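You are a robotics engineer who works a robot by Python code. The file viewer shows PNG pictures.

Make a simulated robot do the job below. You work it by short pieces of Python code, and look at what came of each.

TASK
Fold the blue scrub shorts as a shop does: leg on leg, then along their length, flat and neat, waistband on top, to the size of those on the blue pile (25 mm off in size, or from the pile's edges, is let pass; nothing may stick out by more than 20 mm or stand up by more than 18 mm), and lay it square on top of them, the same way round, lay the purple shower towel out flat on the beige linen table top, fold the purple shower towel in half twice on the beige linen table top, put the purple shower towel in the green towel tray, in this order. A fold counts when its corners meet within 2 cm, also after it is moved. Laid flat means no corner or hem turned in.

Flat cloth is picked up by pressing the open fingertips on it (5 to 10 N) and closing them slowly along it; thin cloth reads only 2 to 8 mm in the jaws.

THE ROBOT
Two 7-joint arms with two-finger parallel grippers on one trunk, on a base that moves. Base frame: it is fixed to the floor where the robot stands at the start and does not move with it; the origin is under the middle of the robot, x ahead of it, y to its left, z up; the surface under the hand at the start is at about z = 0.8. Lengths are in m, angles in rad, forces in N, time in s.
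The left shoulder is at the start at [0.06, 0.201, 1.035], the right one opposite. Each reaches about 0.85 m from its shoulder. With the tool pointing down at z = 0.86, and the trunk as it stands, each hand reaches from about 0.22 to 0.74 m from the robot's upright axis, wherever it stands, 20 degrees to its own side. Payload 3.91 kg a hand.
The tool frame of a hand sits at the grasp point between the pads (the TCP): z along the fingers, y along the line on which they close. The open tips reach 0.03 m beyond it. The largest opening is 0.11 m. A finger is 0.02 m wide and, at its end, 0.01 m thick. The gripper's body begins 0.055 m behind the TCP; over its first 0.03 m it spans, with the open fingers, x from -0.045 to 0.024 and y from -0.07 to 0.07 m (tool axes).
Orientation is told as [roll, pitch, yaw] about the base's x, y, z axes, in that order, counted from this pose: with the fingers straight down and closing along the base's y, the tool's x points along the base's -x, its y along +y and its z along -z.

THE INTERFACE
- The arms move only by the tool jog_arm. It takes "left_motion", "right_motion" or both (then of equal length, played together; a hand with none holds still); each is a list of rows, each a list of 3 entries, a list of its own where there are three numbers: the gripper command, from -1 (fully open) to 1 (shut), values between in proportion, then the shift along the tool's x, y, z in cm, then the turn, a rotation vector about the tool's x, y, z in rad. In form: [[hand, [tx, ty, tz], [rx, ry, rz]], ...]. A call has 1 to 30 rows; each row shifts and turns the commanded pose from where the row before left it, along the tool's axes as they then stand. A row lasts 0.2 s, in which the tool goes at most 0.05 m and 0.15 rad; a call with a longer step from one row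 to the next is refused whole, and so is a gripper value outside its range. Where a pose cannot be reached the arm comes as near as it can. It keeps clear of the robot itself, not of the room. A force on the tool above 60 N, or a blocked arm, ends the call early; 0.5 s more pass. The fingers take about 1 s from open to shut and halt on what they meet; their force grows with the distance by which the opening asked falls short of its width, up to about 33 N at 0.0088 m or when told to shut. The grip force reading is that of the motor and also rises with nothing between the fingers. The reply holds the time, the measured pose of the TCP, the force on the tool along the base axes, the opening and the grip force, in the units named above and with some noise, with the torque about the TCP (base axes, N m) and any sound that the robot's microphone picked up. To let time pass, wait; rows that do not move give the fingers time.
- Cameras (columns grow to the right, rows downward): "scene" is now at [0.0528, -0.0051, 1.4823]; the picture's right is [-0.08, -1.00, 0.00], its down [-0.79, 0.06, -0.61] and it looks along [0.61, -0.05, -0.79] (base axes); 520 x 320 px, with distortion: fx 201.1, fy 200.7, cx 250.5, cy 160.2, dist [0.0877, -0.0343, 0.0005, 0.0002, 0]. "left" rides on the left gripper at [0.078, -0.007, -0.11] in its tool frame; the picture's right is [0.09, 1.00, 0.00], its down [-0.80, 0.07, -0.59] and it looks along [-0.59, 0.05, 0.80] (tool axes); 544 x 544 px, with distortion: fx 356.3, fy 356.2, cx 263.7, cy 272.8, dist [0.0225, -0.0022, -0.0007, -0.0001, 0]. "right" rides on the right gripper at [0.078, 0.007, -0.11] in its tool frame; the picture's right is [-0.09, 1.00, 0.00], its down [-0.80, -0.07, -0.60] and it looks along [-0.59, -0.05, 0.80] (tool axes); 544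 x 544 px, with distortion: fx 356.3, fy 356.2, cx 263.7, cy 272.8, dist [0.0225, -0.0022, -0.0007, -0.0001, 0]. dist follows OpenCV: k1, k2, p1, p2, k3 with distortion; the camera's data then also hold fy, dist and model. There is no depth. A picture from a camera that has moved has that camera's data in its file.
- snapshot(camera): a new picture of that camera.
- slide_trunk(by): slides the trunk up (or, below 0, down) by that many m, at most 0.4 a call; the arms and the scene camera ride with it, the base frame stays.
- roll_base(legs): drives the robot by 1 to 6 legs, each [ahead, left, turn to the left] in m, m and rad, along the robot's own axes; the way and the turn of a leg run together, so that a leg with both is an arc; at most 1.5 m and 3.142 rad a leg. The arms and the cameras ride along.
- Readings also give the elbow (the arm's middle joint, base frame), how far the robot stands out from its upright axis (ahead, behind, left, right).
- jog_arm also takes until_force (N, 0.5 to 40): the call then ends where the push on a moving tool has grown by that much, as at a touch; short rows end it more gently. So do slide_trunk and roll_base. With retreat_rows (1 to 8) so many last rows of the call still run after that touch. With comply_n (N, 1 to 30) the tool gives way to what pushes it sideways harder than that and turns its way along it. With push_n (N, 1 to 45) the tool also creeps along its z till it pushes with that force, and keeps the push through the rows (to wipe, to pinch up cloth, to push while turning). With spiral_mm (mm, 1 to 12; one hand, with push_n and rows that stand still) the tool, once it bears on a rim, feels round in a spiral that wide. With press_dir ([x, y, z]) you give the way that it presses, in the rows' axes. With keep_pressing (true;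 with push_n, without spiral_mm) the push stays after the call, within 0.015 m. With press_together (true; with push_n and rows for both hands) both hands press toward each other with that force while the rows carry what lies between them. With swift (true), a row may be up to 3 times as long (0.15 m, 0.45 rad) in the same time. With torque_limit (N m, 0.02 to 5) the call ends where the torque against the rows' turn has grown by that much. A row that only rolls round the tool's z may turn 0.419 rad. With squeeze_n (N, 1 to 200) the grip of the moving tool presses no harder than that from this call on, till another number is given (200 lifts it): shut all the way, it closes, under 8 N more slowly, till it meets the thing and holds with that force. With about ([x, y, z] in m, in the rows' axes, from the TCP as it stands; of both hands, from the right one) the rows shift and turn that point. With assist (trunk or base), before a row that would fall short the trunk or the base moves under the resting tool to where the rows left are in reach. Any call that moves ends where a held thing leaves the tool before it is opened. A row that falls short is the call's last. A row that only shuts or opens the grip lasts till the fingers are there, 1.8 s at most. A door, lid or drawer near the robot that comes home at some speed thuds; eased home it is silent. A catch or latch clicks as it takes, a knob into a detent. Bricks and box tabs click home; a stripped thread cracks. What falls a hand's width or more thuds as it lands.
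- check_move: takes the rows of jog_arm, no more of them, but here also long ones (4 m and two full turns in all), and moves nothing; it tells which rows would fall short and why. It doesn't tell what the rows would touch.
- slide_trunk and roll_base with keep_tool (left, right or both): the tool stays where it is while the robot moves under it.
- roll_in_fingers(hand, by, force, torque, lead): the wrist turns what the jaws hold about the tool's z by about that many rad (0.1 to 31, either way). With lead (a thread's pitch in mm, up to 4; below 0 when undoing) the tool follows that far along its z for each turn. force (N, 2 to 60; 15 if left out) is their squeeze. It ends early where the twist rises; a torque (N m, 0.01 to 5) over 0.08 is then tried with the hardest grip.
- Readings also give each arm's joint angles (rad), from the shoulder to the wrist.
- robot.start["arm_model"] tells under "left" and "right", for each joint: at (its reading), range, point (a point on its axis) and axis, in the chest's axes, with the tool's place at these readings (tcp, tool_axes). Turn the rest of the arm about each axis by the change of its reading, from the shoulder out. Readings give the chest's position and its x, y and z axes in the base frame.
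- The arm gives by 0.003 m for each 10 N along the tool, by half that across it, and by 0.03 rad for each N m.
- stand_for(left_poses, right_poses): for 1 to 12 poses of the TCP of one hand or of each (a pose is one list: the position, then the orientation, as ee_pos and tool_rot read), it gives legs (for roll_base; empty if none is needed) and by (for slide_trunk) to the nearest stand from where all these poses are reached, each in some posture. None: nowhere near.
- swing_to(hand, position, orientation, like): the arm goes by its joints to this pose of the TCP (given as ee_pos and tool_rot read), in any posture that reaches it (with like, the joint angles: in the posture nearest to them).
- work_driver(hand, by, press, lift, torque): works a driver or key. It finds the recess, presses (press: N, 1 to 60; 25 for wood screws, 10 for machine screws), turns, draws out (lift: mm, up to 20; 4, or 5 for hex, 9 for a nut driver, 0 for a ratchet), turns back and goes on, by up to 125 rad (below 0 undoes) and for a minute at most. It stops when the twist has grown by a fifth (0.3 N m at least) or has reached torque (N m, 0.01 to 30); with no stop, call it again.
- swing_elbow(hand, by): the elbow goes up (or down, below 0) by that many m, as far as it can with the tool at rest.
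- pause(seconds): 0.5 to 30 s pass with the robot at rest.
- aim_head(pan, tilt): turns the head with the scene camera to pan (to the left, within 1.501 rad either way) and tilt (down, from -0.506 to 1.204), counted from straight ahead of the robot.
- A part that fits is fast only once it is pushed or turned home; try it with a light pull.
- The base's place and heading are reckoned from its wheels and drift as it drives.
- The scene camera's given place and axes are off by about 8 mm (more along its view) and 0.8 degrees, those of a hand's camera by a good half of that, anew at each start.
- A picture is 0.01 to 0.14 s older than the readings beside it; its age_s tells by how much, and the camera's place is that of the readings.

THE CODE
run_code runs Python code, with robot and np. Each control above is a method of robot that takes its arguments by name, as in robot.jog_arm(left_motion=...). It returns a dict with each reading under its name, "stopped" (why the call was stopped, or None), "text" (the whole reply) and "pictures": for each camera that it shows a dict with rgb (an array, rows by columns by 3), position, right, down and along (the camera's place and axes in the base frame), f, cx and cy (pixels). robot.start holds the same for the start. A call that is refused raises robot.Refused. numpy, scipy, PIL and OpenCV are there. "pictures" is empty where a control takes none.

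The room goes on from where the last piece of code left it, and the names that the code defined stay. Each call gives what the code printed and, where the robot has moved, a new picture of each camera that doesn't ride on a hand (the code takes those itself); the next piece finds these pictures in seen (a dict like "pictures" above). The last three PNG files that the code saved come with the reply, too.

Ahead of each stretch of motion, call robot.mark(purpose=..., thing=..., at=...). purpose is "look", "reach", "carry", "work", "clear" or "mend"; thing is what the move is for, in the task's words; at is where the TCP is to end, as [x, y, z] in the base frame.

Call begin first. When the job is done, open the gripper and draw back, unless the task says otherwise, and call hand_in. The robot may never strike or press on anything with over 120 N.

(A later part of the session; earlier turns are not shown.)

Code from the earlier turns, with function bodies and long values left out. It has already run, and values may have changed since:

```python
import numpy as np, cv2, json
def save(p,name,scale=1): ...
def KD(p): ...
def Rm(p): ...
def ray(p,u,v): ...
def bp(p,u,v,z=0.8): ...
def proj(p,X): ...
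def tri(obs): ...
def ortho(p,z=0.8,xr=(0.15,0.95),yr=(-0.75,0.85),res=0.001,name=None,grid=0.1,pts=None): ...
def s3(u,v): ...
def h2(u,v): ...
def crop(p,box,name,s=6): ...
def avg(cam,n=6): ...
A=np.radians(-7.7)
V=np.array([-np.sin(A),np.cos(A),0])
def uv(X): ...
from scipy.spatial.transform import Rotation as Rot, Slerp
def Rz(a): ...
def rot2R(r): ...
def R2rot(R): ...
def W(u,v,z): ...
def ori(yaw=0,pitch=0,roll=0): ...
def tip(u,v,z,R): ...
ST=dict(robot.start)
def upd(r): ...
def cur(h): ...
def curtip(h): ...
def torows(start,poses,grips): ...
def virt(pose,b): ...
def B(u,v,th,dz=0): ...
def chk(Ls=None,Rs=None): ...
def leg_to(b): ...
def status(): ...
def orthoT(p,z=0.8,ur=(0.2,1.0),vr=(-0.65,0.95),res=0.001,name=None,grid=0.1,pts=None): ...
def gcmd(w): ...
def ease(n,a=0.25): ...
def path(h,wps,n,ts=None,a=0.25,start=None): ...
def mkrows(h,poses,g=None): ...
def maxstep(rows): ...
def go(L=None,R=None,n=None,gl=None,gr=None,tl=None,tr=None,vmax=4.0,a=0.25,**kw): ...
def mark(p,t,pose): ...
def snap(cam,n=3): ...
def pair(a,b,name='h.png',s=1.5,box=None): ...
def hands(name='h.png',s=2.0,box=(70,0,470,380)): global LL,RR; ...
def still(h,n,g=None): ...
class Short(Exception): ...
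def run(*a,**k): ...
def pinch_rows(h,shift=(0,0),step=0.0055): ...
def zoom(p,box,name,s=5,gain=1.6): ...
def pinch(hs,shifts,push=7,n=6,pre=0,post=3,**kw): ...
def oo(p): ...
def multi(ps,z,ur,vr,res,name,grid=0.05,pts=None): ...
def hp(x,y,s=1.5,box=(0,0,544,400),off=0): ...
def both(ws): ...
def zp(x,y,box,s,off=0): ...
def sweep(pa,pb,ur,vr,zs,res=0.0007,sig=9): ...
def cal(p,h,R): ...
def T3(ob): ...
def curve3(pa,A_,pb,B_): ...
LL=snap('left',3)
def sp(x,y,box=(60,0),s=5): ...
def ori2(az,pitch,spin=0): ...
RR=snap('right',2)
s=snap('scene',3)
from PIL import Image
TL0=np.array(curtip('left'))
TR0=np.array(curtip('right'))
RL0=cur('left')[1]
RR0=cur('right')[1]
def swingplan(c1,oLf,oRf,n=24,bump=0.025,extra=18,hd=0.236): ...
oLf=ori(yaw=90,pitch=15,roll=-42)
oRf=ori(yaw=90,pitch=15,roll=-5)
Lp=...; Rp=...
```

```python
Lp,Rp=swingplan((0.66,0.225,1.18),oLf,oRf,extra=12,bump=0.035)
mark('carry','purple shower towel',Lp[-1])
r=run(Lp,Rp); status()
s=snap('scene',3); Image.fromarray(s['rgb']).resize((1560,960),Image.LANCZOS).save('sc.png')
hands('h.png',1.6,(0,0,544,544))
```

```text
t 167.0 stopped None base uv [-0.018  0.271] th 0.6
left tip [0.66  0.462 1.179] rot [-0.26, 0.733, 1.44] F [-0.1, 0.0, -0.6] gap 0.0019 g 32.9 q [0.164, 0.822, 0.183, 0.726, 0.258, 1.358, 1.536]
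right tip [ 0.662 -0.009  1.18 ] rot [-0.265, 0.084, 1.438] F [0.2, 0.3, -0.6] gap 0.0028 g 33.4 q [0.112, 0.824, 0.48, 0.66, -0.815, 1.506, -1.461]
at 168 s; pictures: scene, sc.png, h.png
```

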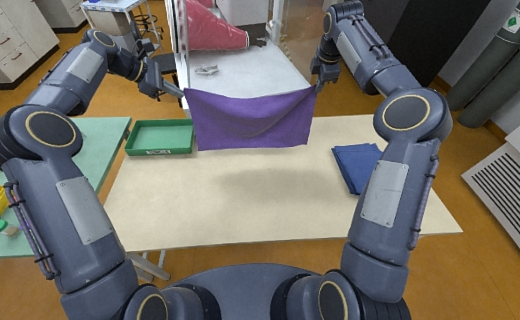

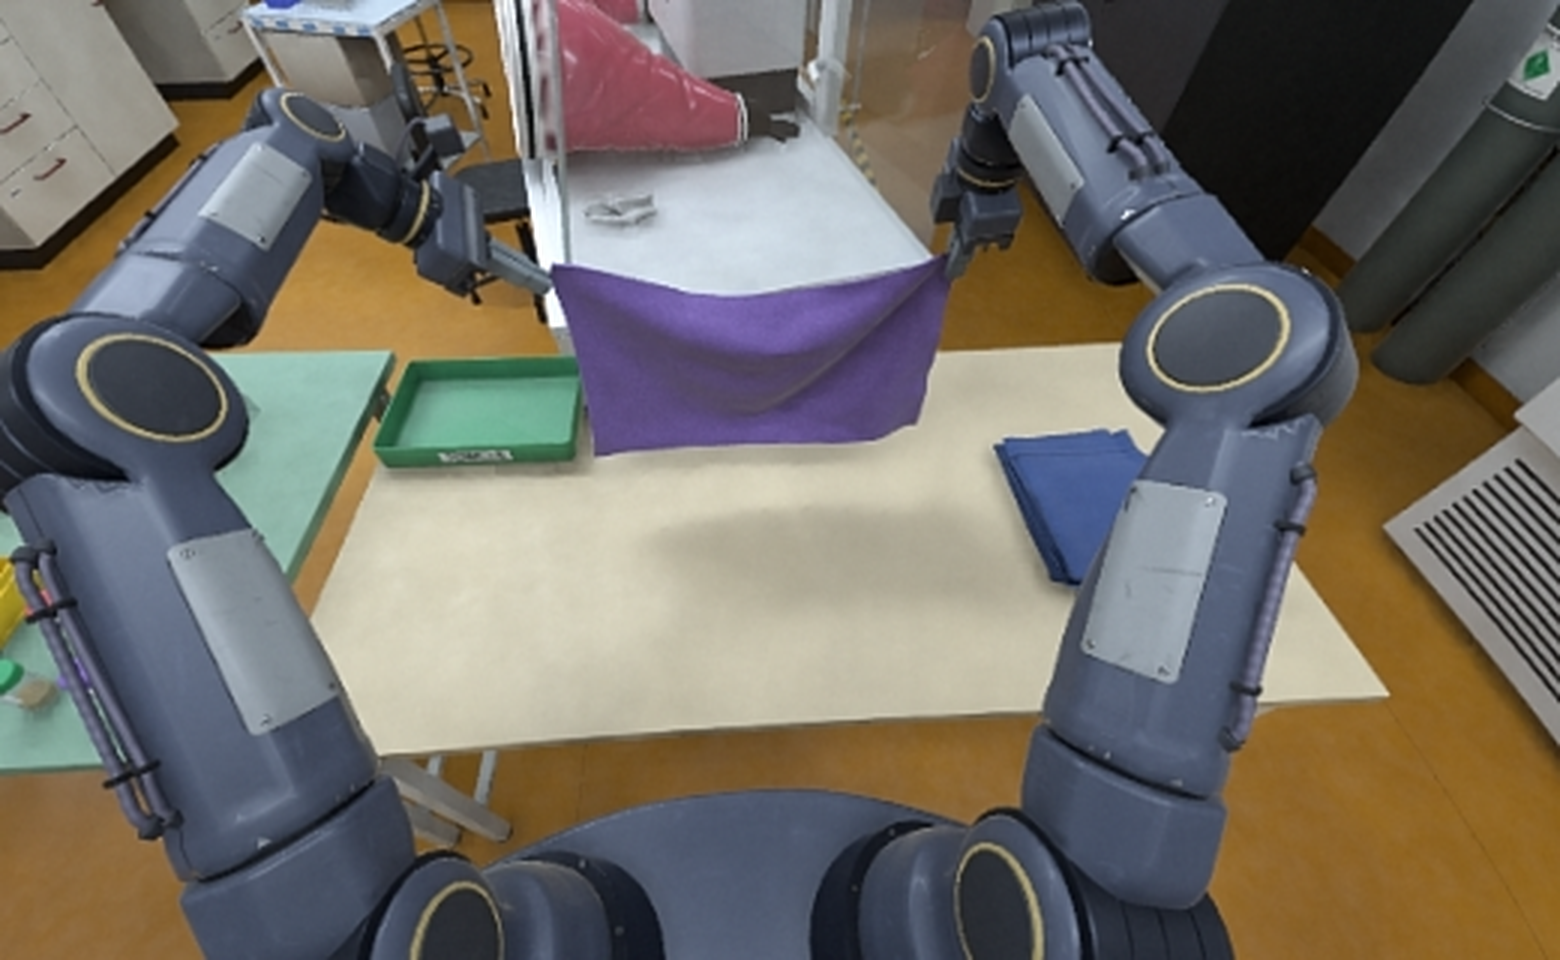

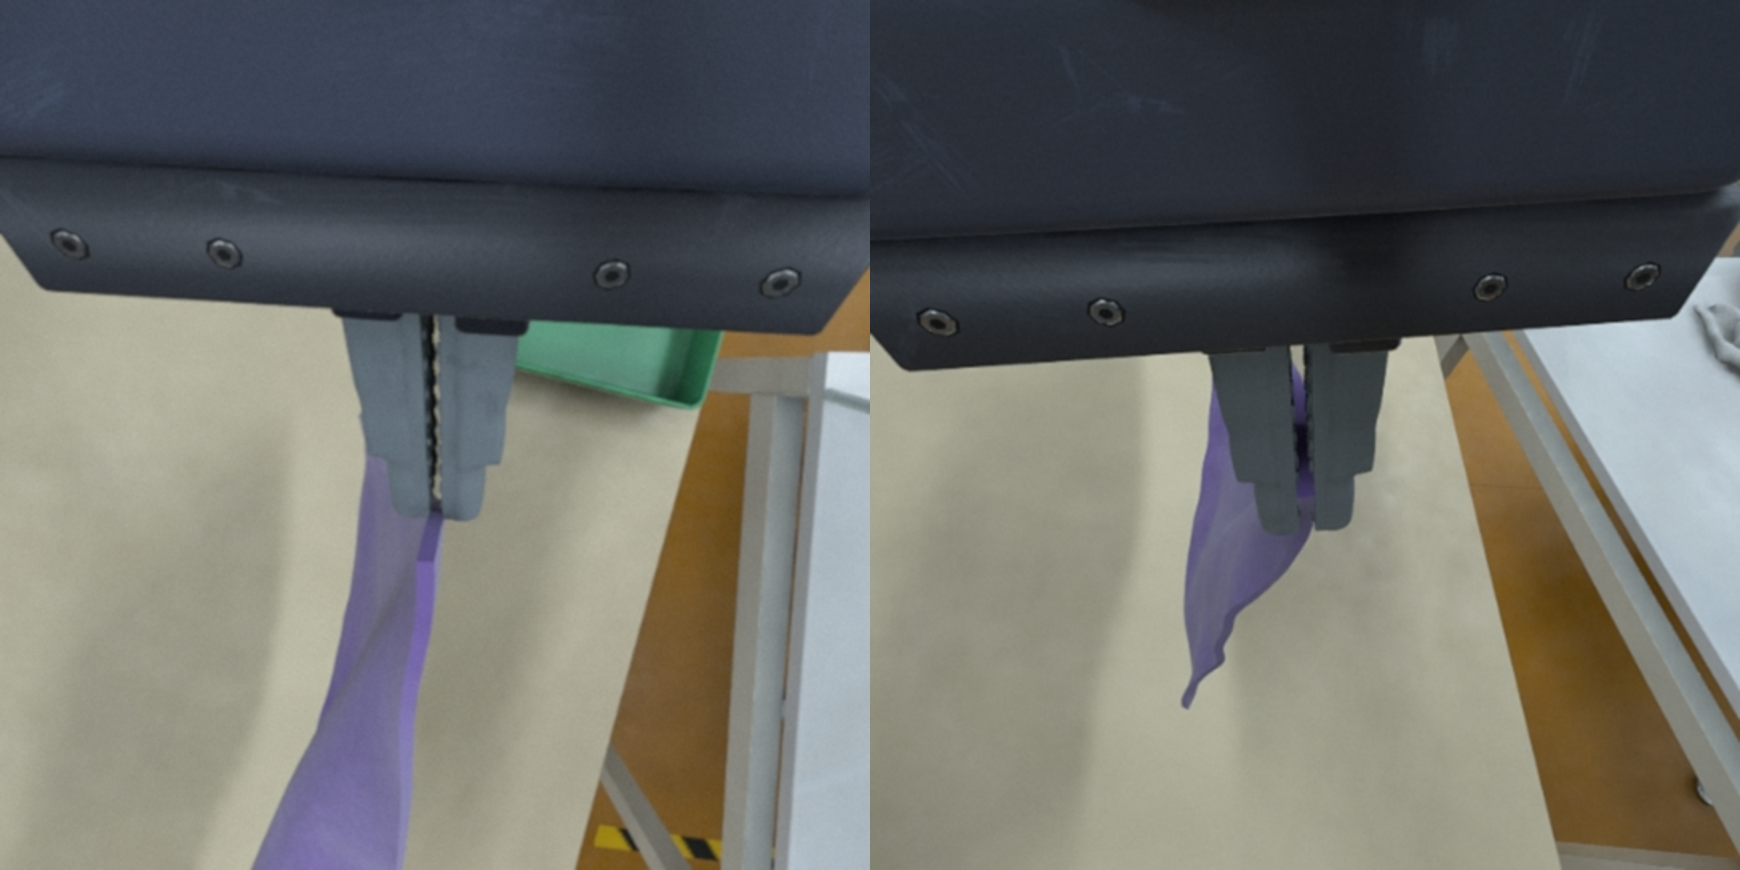

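```python
def onu(p,px,py,u0):
    a=np.array(uv(bp(p,px,py,0.8))); o=np.array(uv(np.array(p['position'])))
    t=(u0-o[0])/(a[0]-o[0]); return o+t*(a-o)
top=[(552,264),(600,272),(660,287),(720,296),(790,291),(860,279),(910,268),(946,254)]
bot=[(597,456),(680,448),(780,443),(870,440),(918,422)]
for nm,pts,u0 in (('top',top,0.65),('bot',bot,0.64)):
    P=np.array([onu(s,x/3-0.5+1/6,y/3-0.5+1/6,u0) for x,y in pts]); print(nm,np.round(P,3), np.linalg.norm(np.diff(P,axis=0),axis=1).sum())
for h in ('left','right'): print(h, np.array(proj(s,W(*curtip(h))))*3)
zoom(s,(165,70,335,165),'z.png',9)
```

```text
top [[0.65  0.443 1.204]
 [0.65  0.394 1.192]
 [0.65  0.33  1.171]
 [0.65  0.262 1.156]
 [0.65  0.179 1.158]
 [0.65  0.098 1.17 ]
 [0.65  0.042 1.181]
 [0.65  0.004 1.196]] 0.4506699899937909
bot [[ 0.64   0.458  0.891]
 [ 0.64   0.334  0.899]
 [ 0.64   0.182  0.899]
 [ 0.64   0.044  0.894]
 [ 0.64  -0.023  0.929]] 0.4898398146435419
left [[541.00938443 277.99037388]]
right [[949.78112271 259.28587536]]
at 168 s; pictures: z.png
```

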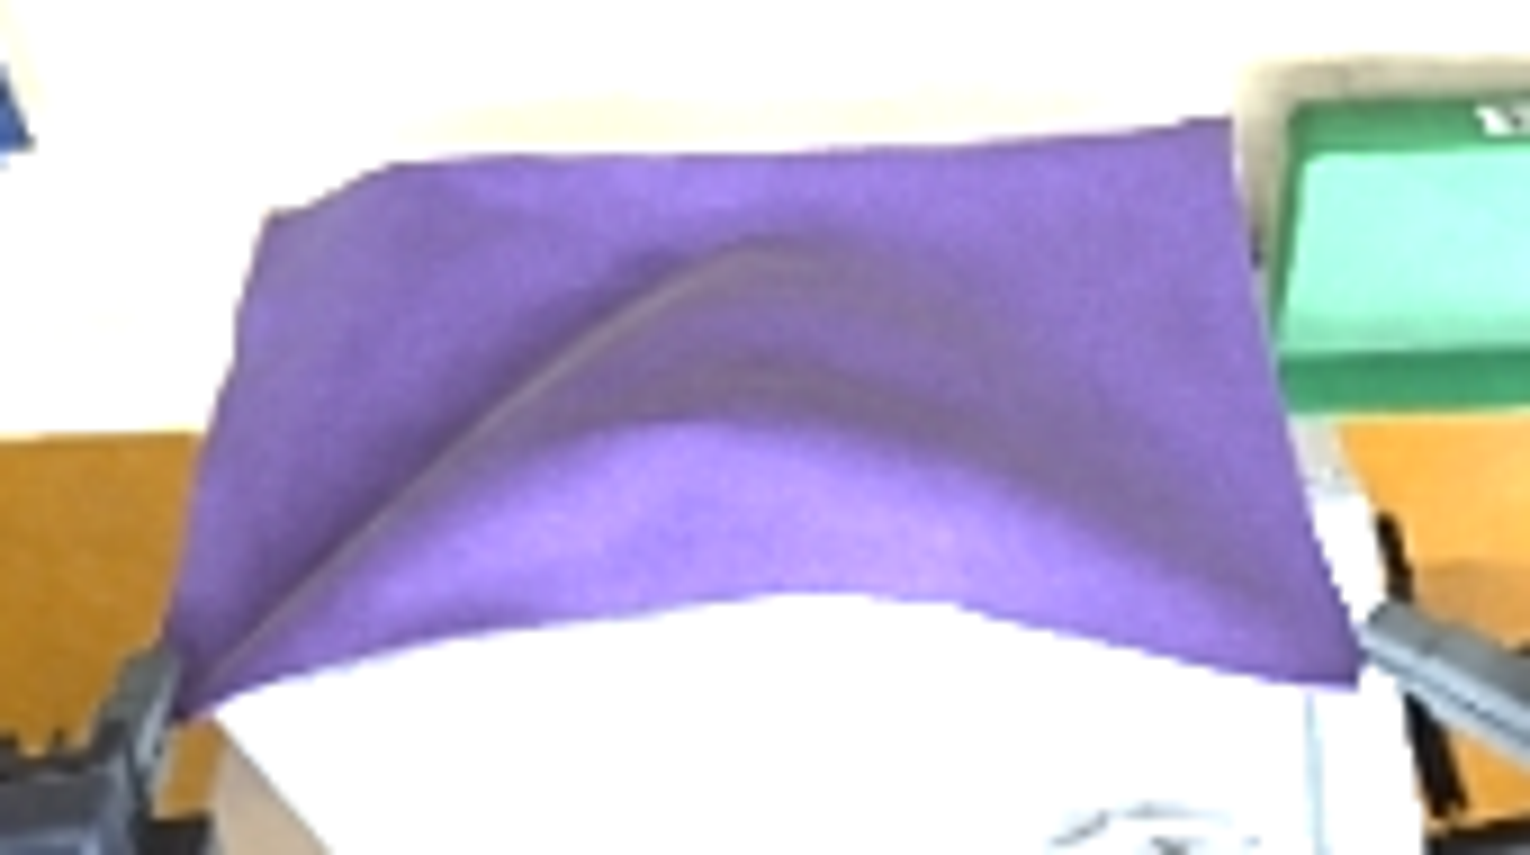

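```python
def rv(deg): return Rot.from_rotvec(-np.radians(deg)*V).as_matrix()
vl,vr_=0.452,-0.033
# (u,z,extra pitch,left roll)
wp=[(0.76,1.135,5,-42),(0.70,1.100,3,-42),(0.60,1.066,3,-42),(0.50,1.005,8,-40),(0.42,0.92,17,-34),(0.37,0.845,24,-27),(0.355,0.822,26,-24)]
LW=[tip(u,vl,z,rv(e)@ori(90,15,ro)) for u,z,e,ro in wp]
RW=[tip(u,vr_,z,rv(e)@ori(90,15,-5)) for u,z,e,ro in wp]
print(chk(LW,RW))
def lowest(pose,cam=True):
    p,R=pose; pts=[(x,y,z) for x in (-0.045,0.024) for y in (-0.07,0.07) for z in (-0.055,-0.085)]
    P=np.array([p+R@np.array(q) for q in pts]); return round(P[:,2].min(),3), np.round(uv(p+R@np.array([0.09,0,-0.11])),3), np.round(uv(p-0.205*R[:,2]),3)
print(lowest(LW[-1]),lowest(RW[-1]))
```

```text
left hand would fall short: row 1 (row 1: joint 4 at its end (1 is at the shoulder); short by 0.037 m and 0.035 rad; another posture of the arm reaches the last pose; with assist the robot looks for a place from which the rows are in reach)
right hand would fall short: row 1 (row 1: joint 4 at its end (1 is at the shoulder); short by 0.042 m and 0.035 rad; another posture of the arm reaches the last pose; with assist the robot looks for a place from which the rows are in reach)
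(np.float64(0.819), array([0.252, 0.425, 0.95 ]), array([0.209, 0.544, 0.982])) (np.float64(0.836), array([ 0.26 , -0.111,  0.934]), array([ 0.201, -0.013,  0.999]))
at 170 s; pictures: scene
```

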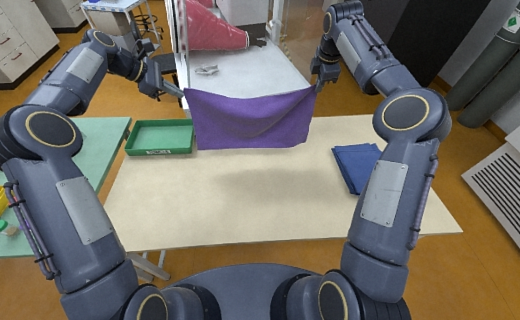

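```python
b=B(0.02,0.235,0.6)
wp=[(0.75,1.135,6,-42),(0.70,1.103,3,-42),(0.61,1.070,3,-42),(0.515,1.005,8,-40),(0.435,0.92,16,-34),(0.385,0.845,22,-27),(0.37,0.822,24,-24)]
LW=[tip(u,vl,z,rv(e)@ori(90,15,ro)) for u,z,e,ro in wp]
RW=[tip(u,vr_,z,rv(e)@ori(90,15,-5)) for u,z,e,ro in wp]
print(chk([virt(p,b) for p in LW],[virt(p,b) for p in RW]))
print(lowest(LW[-1]),lowest(RW[-1]))
print({k:ST[k] for k in ST if 'stand' in k or 'out' in k or 'elbow' in k})
```

```text
right hand would fall short: row 7 (row 7: joint 5 at its end (1 is at the shoulder); short by 0.016 m and 0.017 rad; the last pose is in reach with the trunk moved by -0.05 m; with assist the robot looks for a place from which the rows are in reach)
(np.float64(0.822), array([0.272, 0.425, 0.954]), array([0.23 , 0.544, 0.987])) (np.float64(0.84), array([ 0.279, -0.111,  0.937]), array([ 0.222, -0.013,  1.004]))
{'left_elbow': [0.36, 0.5511, 1.345], 'right_elbow': [0.286, -0.069, 1.349], 'stands out': [0.71, 0.29, 0.39, 0.38], "left joints allow a turn about the tool's z of": [4.712, -1.571], "right joints allow a turn about the tool's z of": [4.538, -1.571]}
at 170 s; pictures: scene
```

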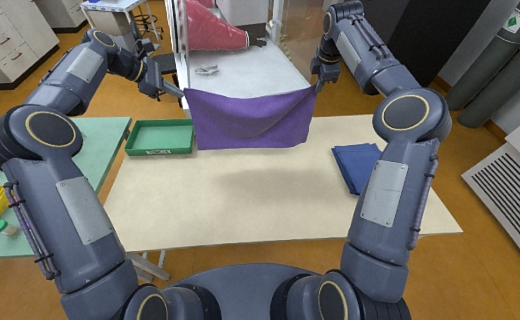

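```python
for rr,ee in [(8,22),(15,22),(8,16),(15,16),(-5,12)]:
    RW=[tip(u,vr_,z,rv(e*ee/24)@ori(90,15,-5+(rr+5)*k/6)) for k,(u,z,e,ro) in enumerate(wp)]
    print(rr,ee,chk(None,[virt(p,b) for p in RW])[:150], lowest(RW[-1]))
```

```text
8 22 every row is in reach (np.float64(0.844), array([ 0.291, -0.141,  0.921]), array([ 0.229, -0.065,  1.008]))
15 22 every row is in reach (np.float64(0.84), array([ 0.296, -0.155,  0.908]), array([ 0.231, -0.092,  1.003]))
8 16 every row is in reach (np.float64(0.855), array([ 0.302, -0.141,  0.929]), array([ 0.25 , -0.065,  1.021]))
15 16 every row is in reach (np.float64(0.851), array([ 0.306, -0.155,  0.915]), array([ 0.251, -0.092,  1.016]))
-5 12 every row is in reach (np.float64(0.862), array([ 0.305, -0.111,  0.954]), array([ 0.263, -0.013,  1.031]))
at 170 s; pictures: scene
```

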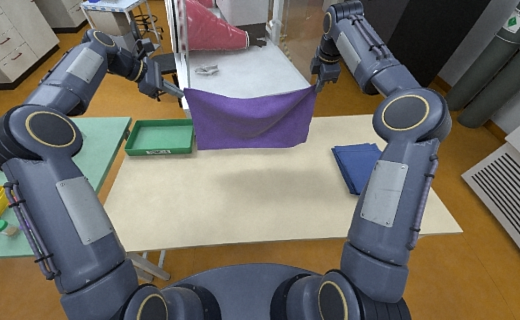

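```python
RW=[tip(u,vr_,z,rv(e*22/24)@ori(90,15,-5+13*k/6)) for k,(u,z,e,ro) in enumerate(wp)]
mark('carry','purple shower towel',LW[0])
upd(robot.roll_base(legs=[leg_to(b)])); status()
go(LW[:1],RW[:1],n=7,a=0.45)
mark('work','purple shower towel',LW[3])
go(LW[1:4],RW[1:4],n=16,a=0.3); status()
s=snap('scene',3); Image.fromarray(s['rgb']).resize((1560,960),Image.LANCZOS).save('sc.png')
hands('h.png',1.6,(0,0,544,544))
```

```text
t 171.4 stopped None base uv [0.019 0.237] th 0.7
left tip [0.697 0.427 1.18 ] rot [-0.262, 0.731, 1.44] F [0.0, 0.0, -0.6] gap 0.0019 g 33.4 q [0.162, 0.82, 0.183, 0.726, 0.257, 1.36, 1.536]
right tip [ 0.699 -0.044  1.181] rot [-0.265, 0.089, 1.443] F [0.0, 0.4, -0.5] gap 0.0028 g 32.5 q [0.11, 0.826, 0.48, 0.658, -0.819, 1.506, -1.466]
t 177.9 stopped None base uv [0.019 0.237] th 0.7
left tip [0.515 0.452 1.004] rot [-0.438, 0.689, 1.321] F [0.1, 0.2, -0.5] gap 0.0019 g 32.6 q [0.635, 0.51, 0.344, 1.869, 0.525, 0.628, 0.78]
right tip [ 0.514 -0.033  1.005] rot [-0.386, -0.026, 1.438] F [0.2, 0.8, -0.2] gap 0.0028 g 32.9 q [0.49, 0.38, 0.428, 1.972, -0.876, 0.539, -1.045]
at 178 s; pictures: scene, sc.png, h.png
```

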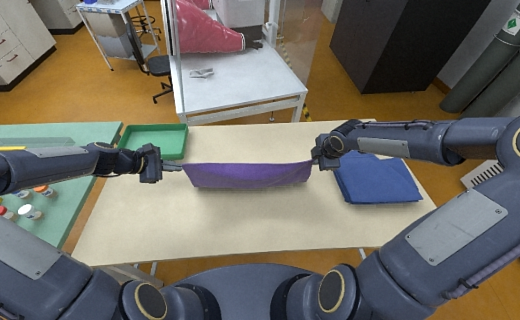

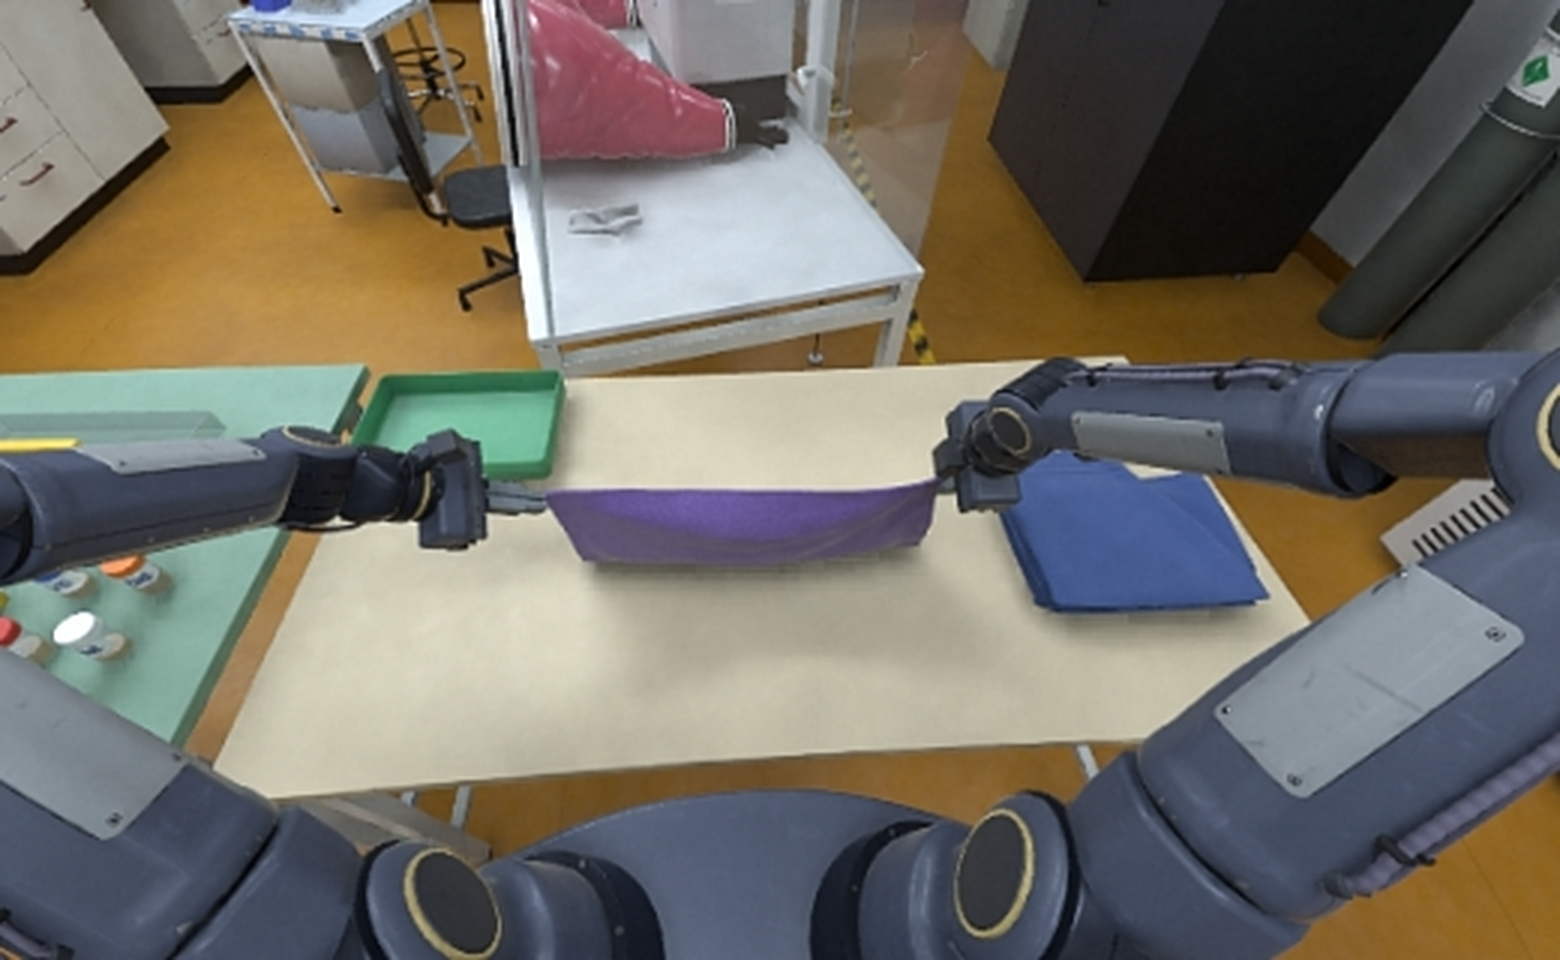

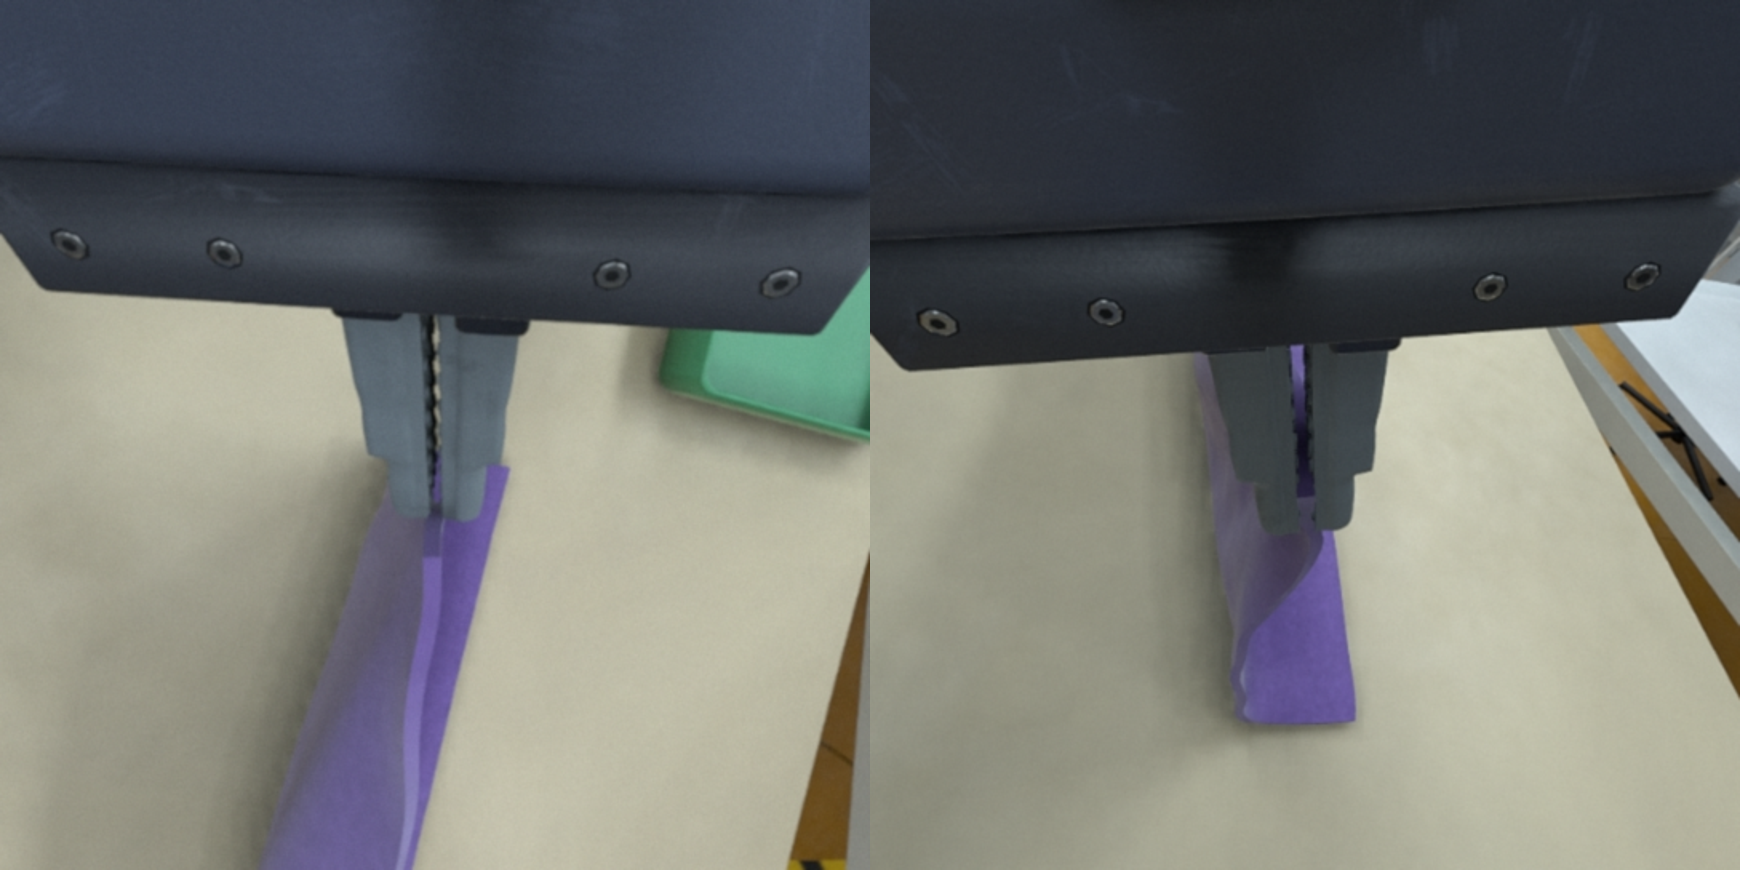

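```python
for nm,p_,x,y in (('L far',LL,508,467),('R far',RR,1355-870,720),('R bend',RR,1248-870,718)):
    print(nm,np.round(uv(bp(p_,543-x/1.6,543-y/1.6,0.805)),3))
for ue in (0.35,0.335):
    wp2=[(0.42,0.92,16,-34),(ue+0.015,0.845,22,-27),(ue,0.822,24,-24)]
    LW2=[tip(u,vl,z,rv(e)@ori(90,15,ro)) for u,z,e,ro in wp2]
    RW2=[tip(u,vr_,z,rv(e*20/24)@ori(90,15,r_)) for (u,z,e,ro),r_ in zip(wp2,(6,10,12))]
    print(chk(LW2,RW2), lowest(LW2[-1]),lowest(RW2[-1]))
```

```text
L far [0.622 0.442 0.805]
R far [ 0.623 -0.046  0.805]
R bend [ 0.558 -0.044  0.805]
every row is in reach (np.float64(0.822), array([0.252, 0.425, 0.954]), array([0.21 , 0.544, 0.987])) (np.float64(0.845), array([ 0.277, -0.149,  0.916]), array([ 0.217, -0.08 ,  1.01 ]))
every row is in reach (np.float64(0.822), array([0.237, 0.425, 0.954]), array([0.195, 0.544, 0.987])) (np.float64(0.845), array([ 0.262, -0.149,  0.916]), array([ 0.202, -0.08 ,  1.01 ]))
at 178 s; pictures: scene
```

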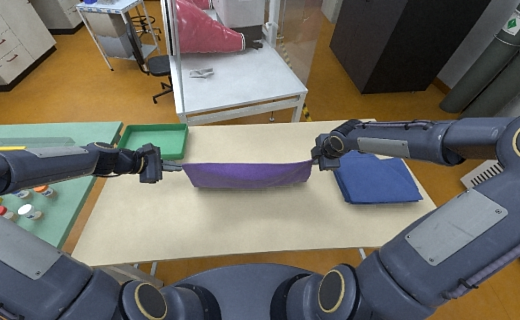

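```python
ue=0.345
wp2=[(0.425,0.92,16,-34),(ue+0.017,0.848,22,-27),(ue,0.822,24,-24)]
LW2=[tip(u,vl,z,rv(e)@ori(90,15,ro)) for u,z,e,ro in wp2]
RW2=[tip(u,vr_,z,rv(e*20/24)@ori(90,15,r_)) for (u,z,e,ro),r_ in zip(wp2,(6,10,12))]
mark('work','purple shower towel',LW2[-1])
go(LW2,RW2,n=14,a=0.3); status()
s=snap('scene',3); Image.fromarray(s['rgb']).resize((1560,960),Image.LANCZOS).save('sc.png')
hands('h.png',1.6,(0,0,544,544))
```

```text
t 182.6 stopped None base uv [0.019 0.237] th 0.7
left tip [0.347 0.453 0.821] rot [-0.721, 0.375, 1.257] F [0.2, 0.1, 0.2] gap 0.0019 g 33.0 q [1.66, 1.292, 0.766, 2.428, 0.169, -0.454, -0.138]
right tip [ 0.345 -0.033  0.822] rot [-0.621, -0.197, 1.51] F [0.5, 0.4, -0.4] gap 0.0028 g 33.2 q [1.677, 1.155, 0.812, 2.456, -2.868, 0.59, -0.159]
at 183 s; pictures: scene, sc.png, h.png
```

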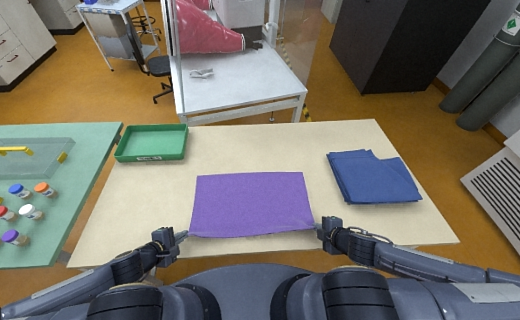

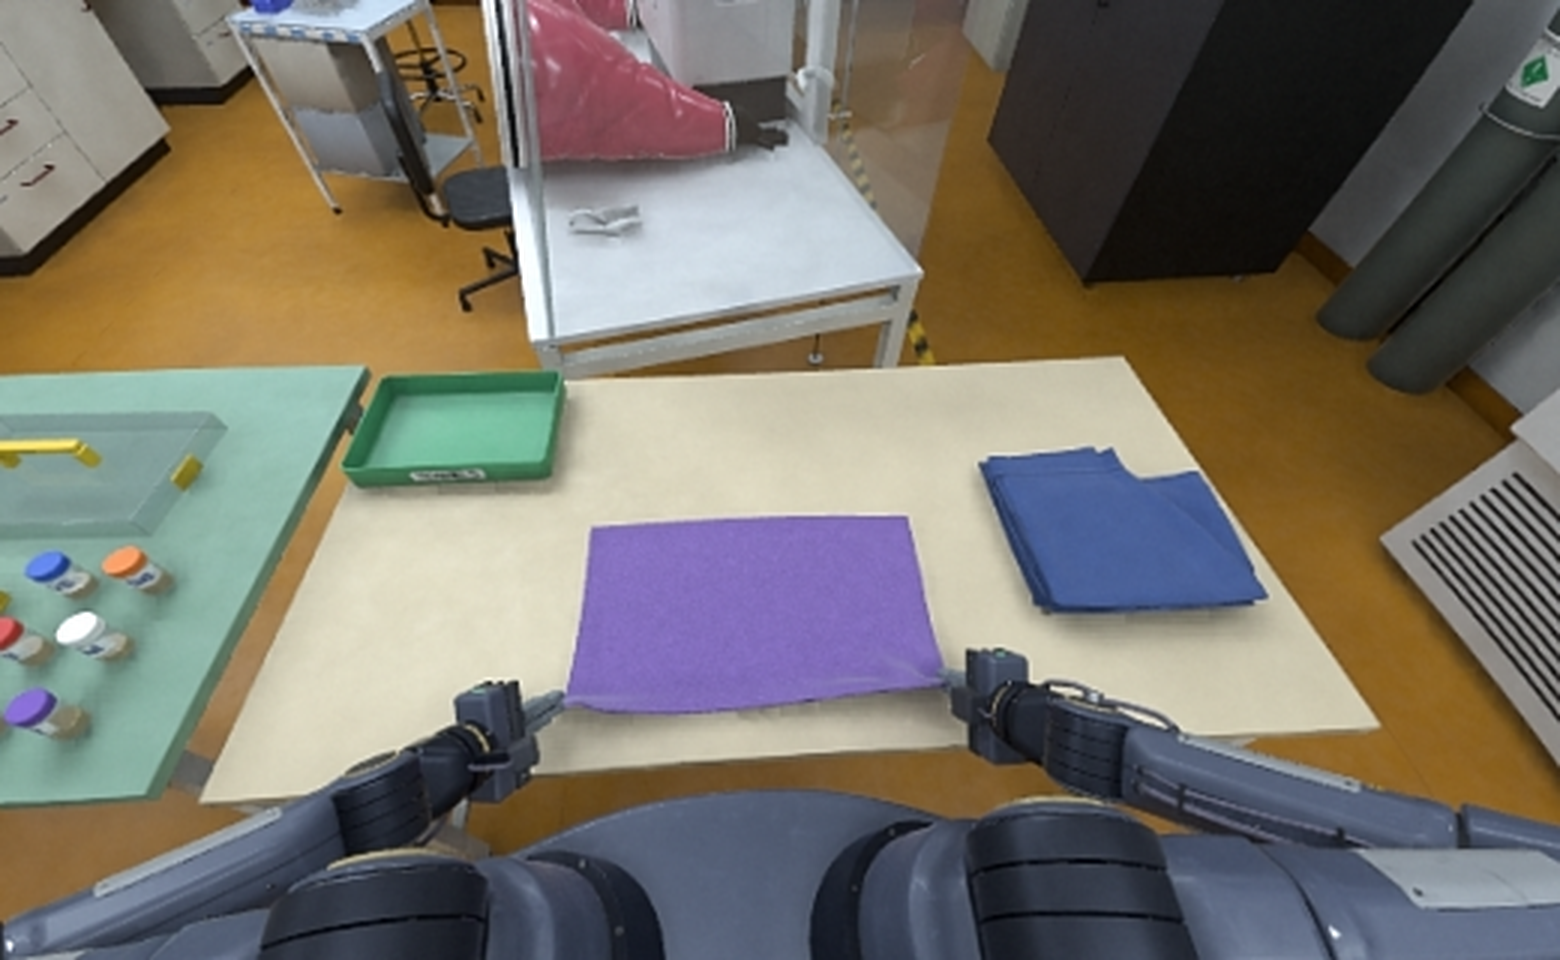

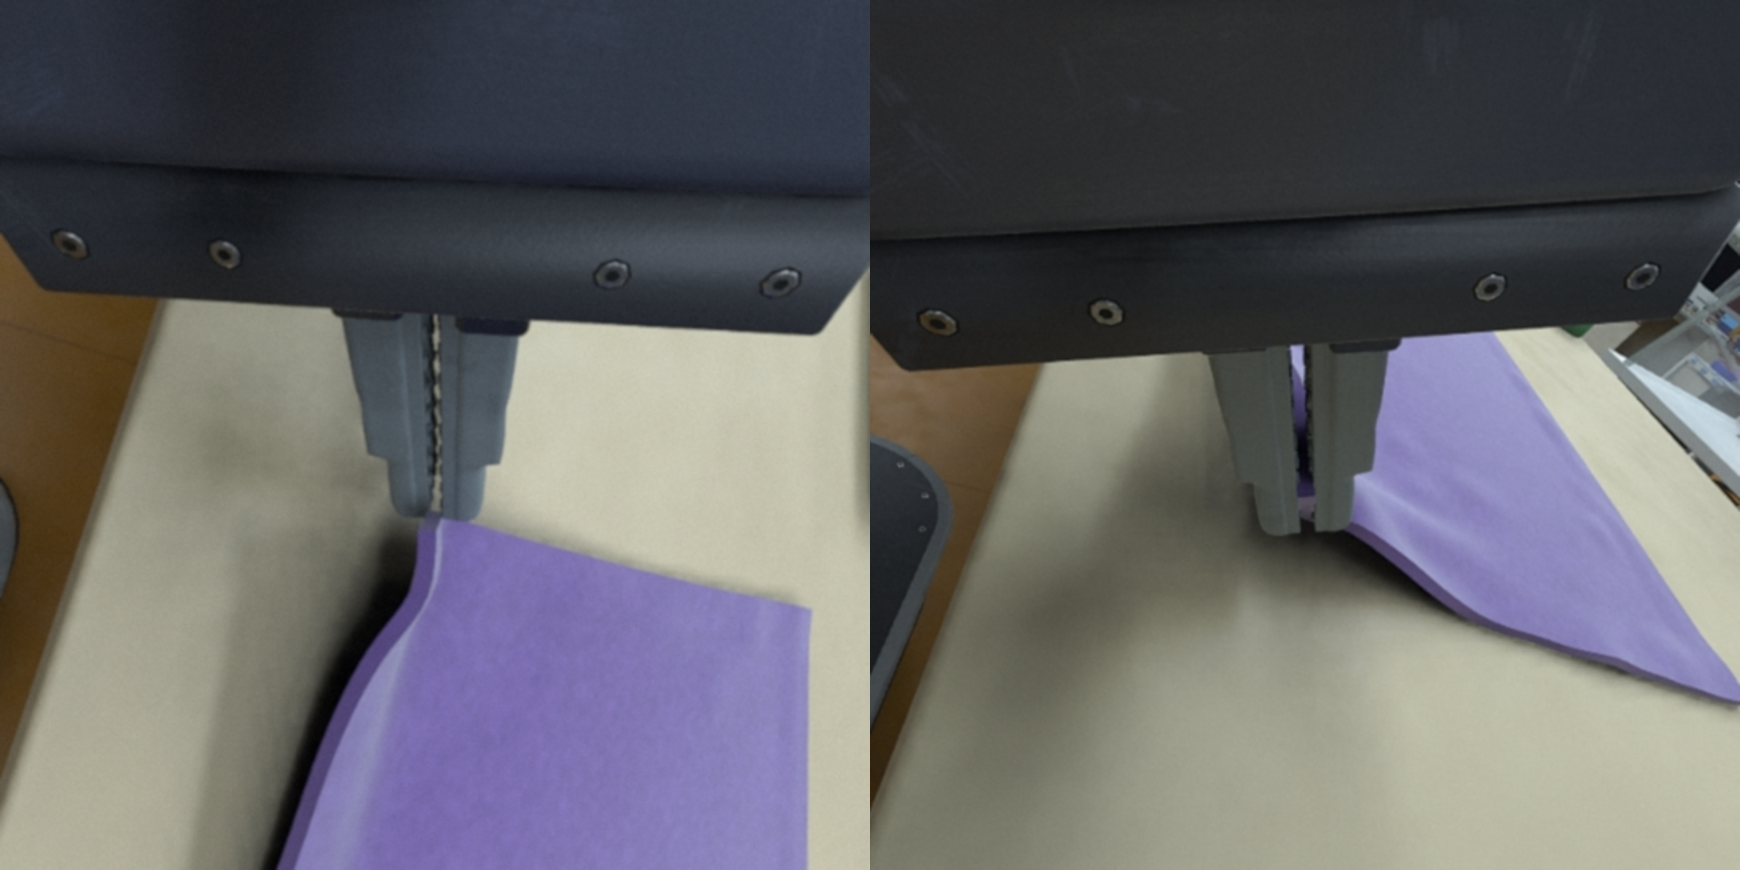

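```python
RLc=cur('left')[1];RRc=cur('right')[1]
L1=[tip(0.343,0.490,0.824,RLc)]; R1=[tip(0.342,-0.072,0.824,RRc)]
L2=[tip(0.38,0.51,0.88,rv(14)@ori(90,15,-18)),tip(0.60,0.45,0.93,ori(90,3,0))]
R2=[tip(0.38,-0.085,0.88,rv(10)@ori(90,15,10)),tip(0.60,-0.04,0.93,ori(90,3,0))]
print(chk(L1+L2,R1+R2))
g=gcmd(0.022)
Lp=[cur('left')]*3+path('left',L1,4,a=0.4); Rp=[cur('right')]*3+path('right',R1,4,a=0.4)
Lp+=path('left',L2,14,start=L1[0],a=0.3); Rp+=path('right',R2,14,start=R1[0],a=0.3)
gs=[g]*9+list(np.linspace(g,gcmd(0.042),12))
run(Lp,Rp,gs,gs,dry=True)
```

```text
every row is in reach
CHECK: every row is in reach [(np.float64(3.745312789968907), np.float64(0.0796185282475663)), (np.float64(3.620098302125266), np.float64(0.0653646782640949))]
at 183 s; pictures: scene
```

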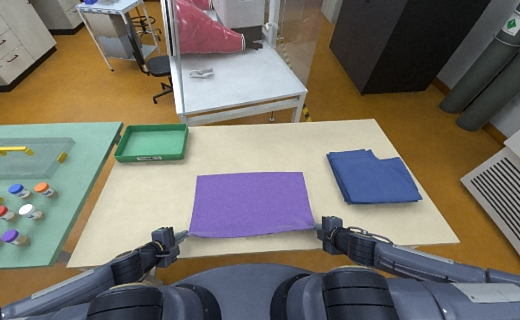

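```python
Lp=[cur('left')]*3+path('left',L1+L2[:1],9,a=0.35); Rp=[cur('right')]*3+path('right',R1+R2[:1],9,a=0.35)
mark('clear','purple shower towel',Lp[-1])
run(Lp,Rp,g,g); status()
s=snap('scene',4)
orthoT(s,0.806,(0.25,0.75),(-0.15,0.6),0.0006,'o.png',0.05)
hands('h.png',1.6,(0,0,544,544))
```

```text
t 186.5 stopped None base uv [0.019 0.237] th 0.7
left tip [0.38  0.51  0.879] rot [-0.518, 0.307, 1.358] F [0.0, 0.0, 0.2] gap 0.0218 g 0.1 q [1.321, 0.707, 0.744, 2.368, 0.621, -0.188, 0.045]
right tip [ 0.381 -0.085  0.879] rot [-0.434, -0.176, 1.464] F [0.3, 0.2, 0.1] gap 0.0218 g 0.0 q [1.319, 0.602, 0.707, 2.313, -2.023, 0.202, -0.426]
at 187 s; pictures: scene, o.png, h.png
```

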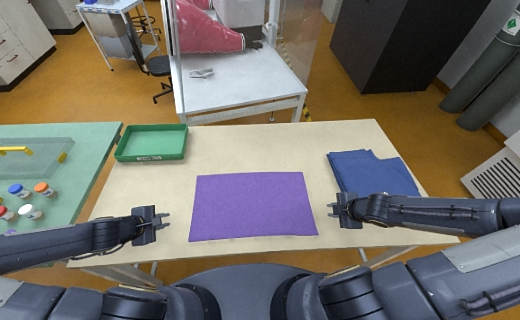

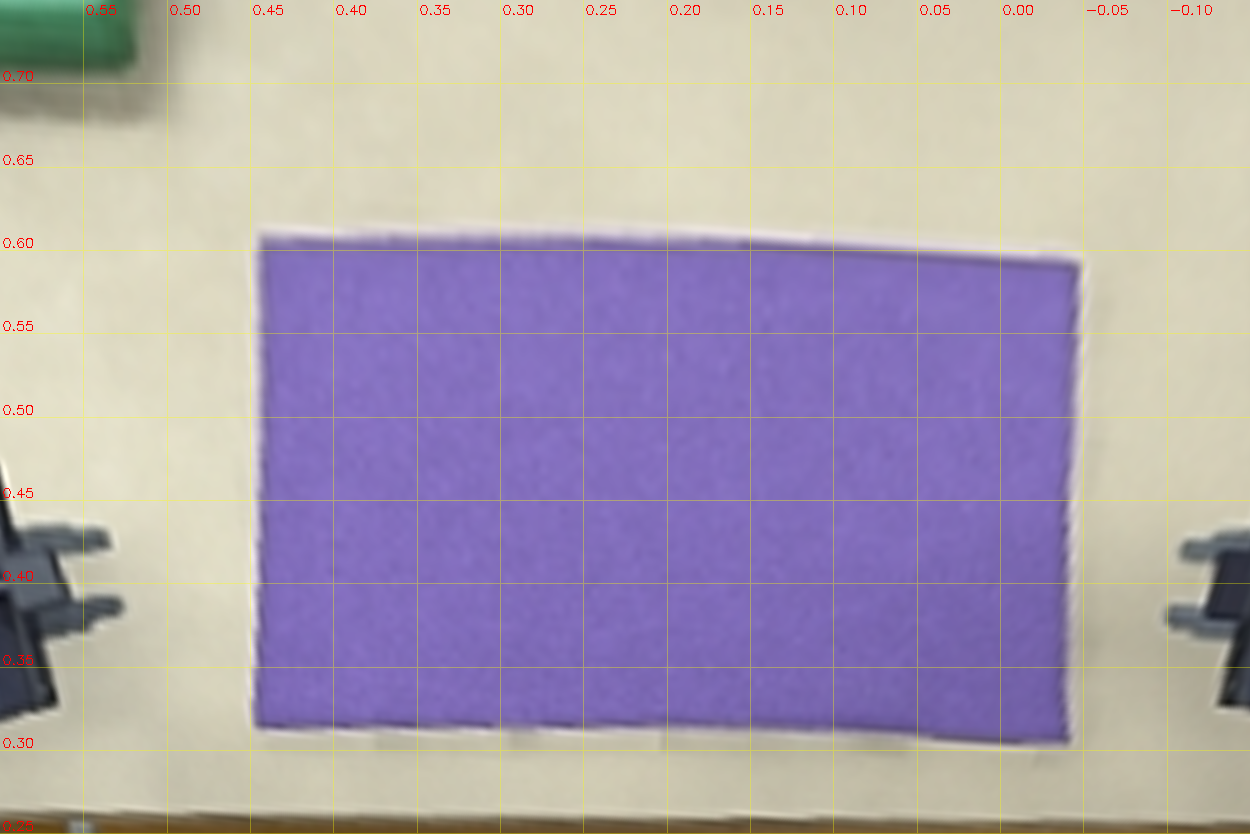

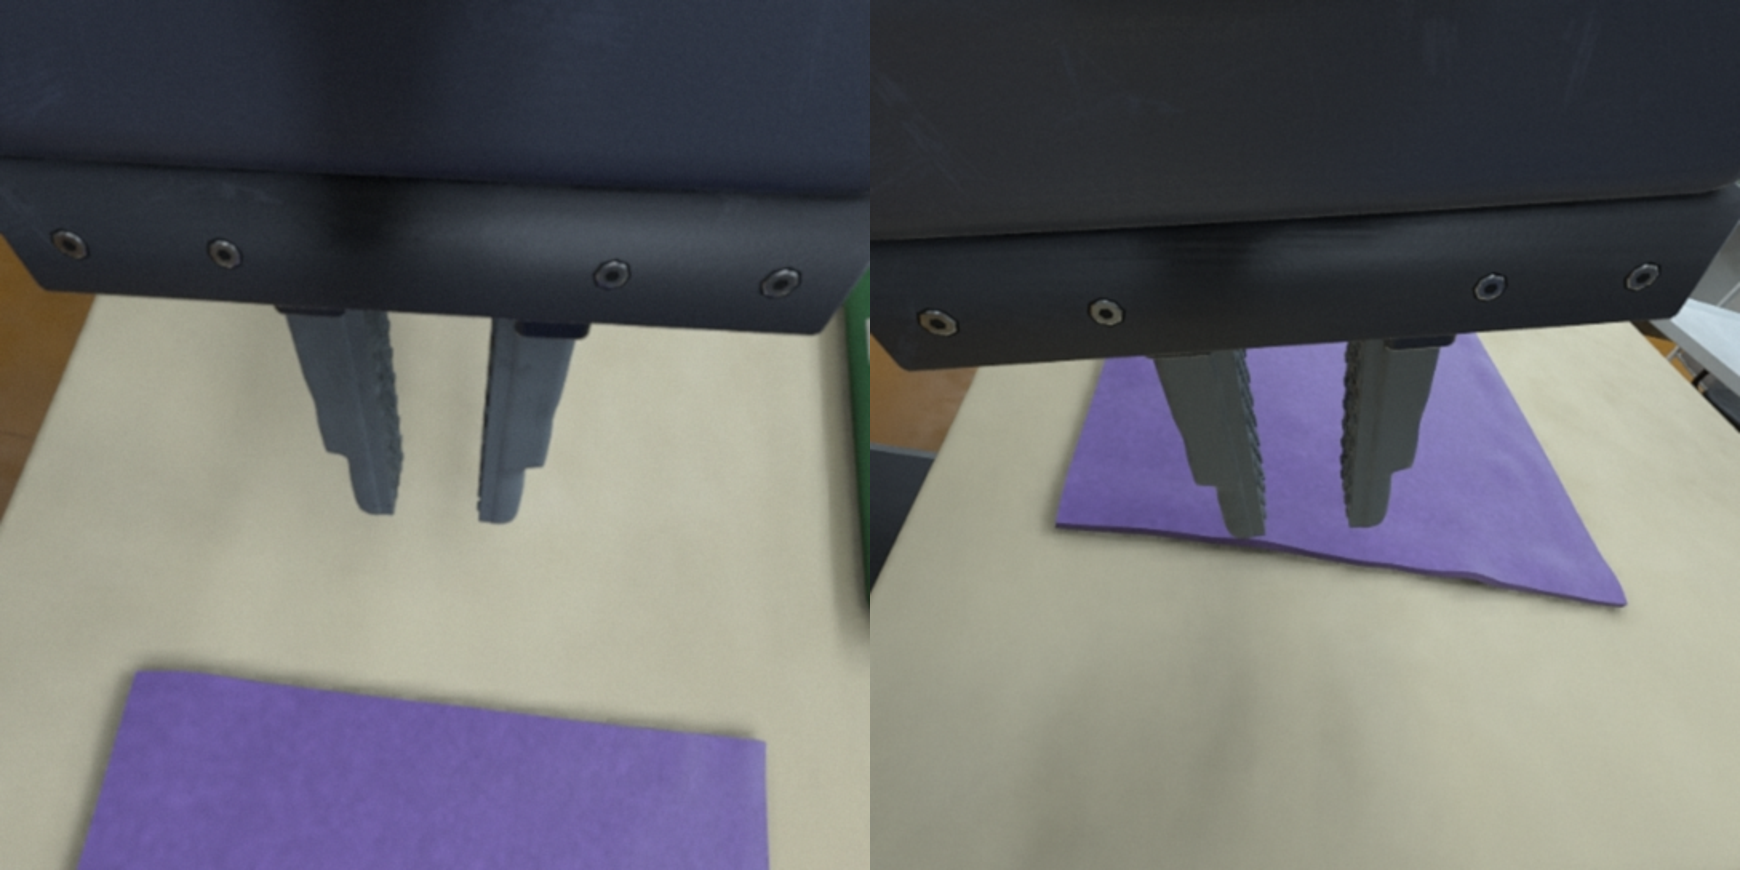

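```python
def hq(p_,x,y,z,s_=1.6):
    if p_ is RR: x=x-544*s_
    return np.round(uv(bp(p_,543.5-(x+0.5)/s_,543.5-(y+0.5)/s_,z)),4)
for nm,p_,x,y in (('L near',LL,136,672),('L far',LL,765,742),('R near',RR,1057,523),('R far',RR,1626,602)):
    print(nm,hq(p_,x,y,0.805))
multi([LL],0.805,(0.28,0.68),(0.3,0.52),0.0005,'a.png',0.02)
multi([RR],0.805,(0.28,0.68),(-0.12,0.12),0.0005,'b.png',0.02)
Image.fromarray(np.hstack([np.array(Image.open('a.png')),np.array(Image.open('b.png'))])).save('o.png')
import os; os.remove('a.png'); os.remove('b.png')
```

```text
L near [0.321 0.444 0.805]
L far [0.616 0.447 0.805]
R near [ 0.32  -0.046  0.805]
R far [ 0.612 -0.046  0.805]
at 187 s; pictures: t.png, o.png
```

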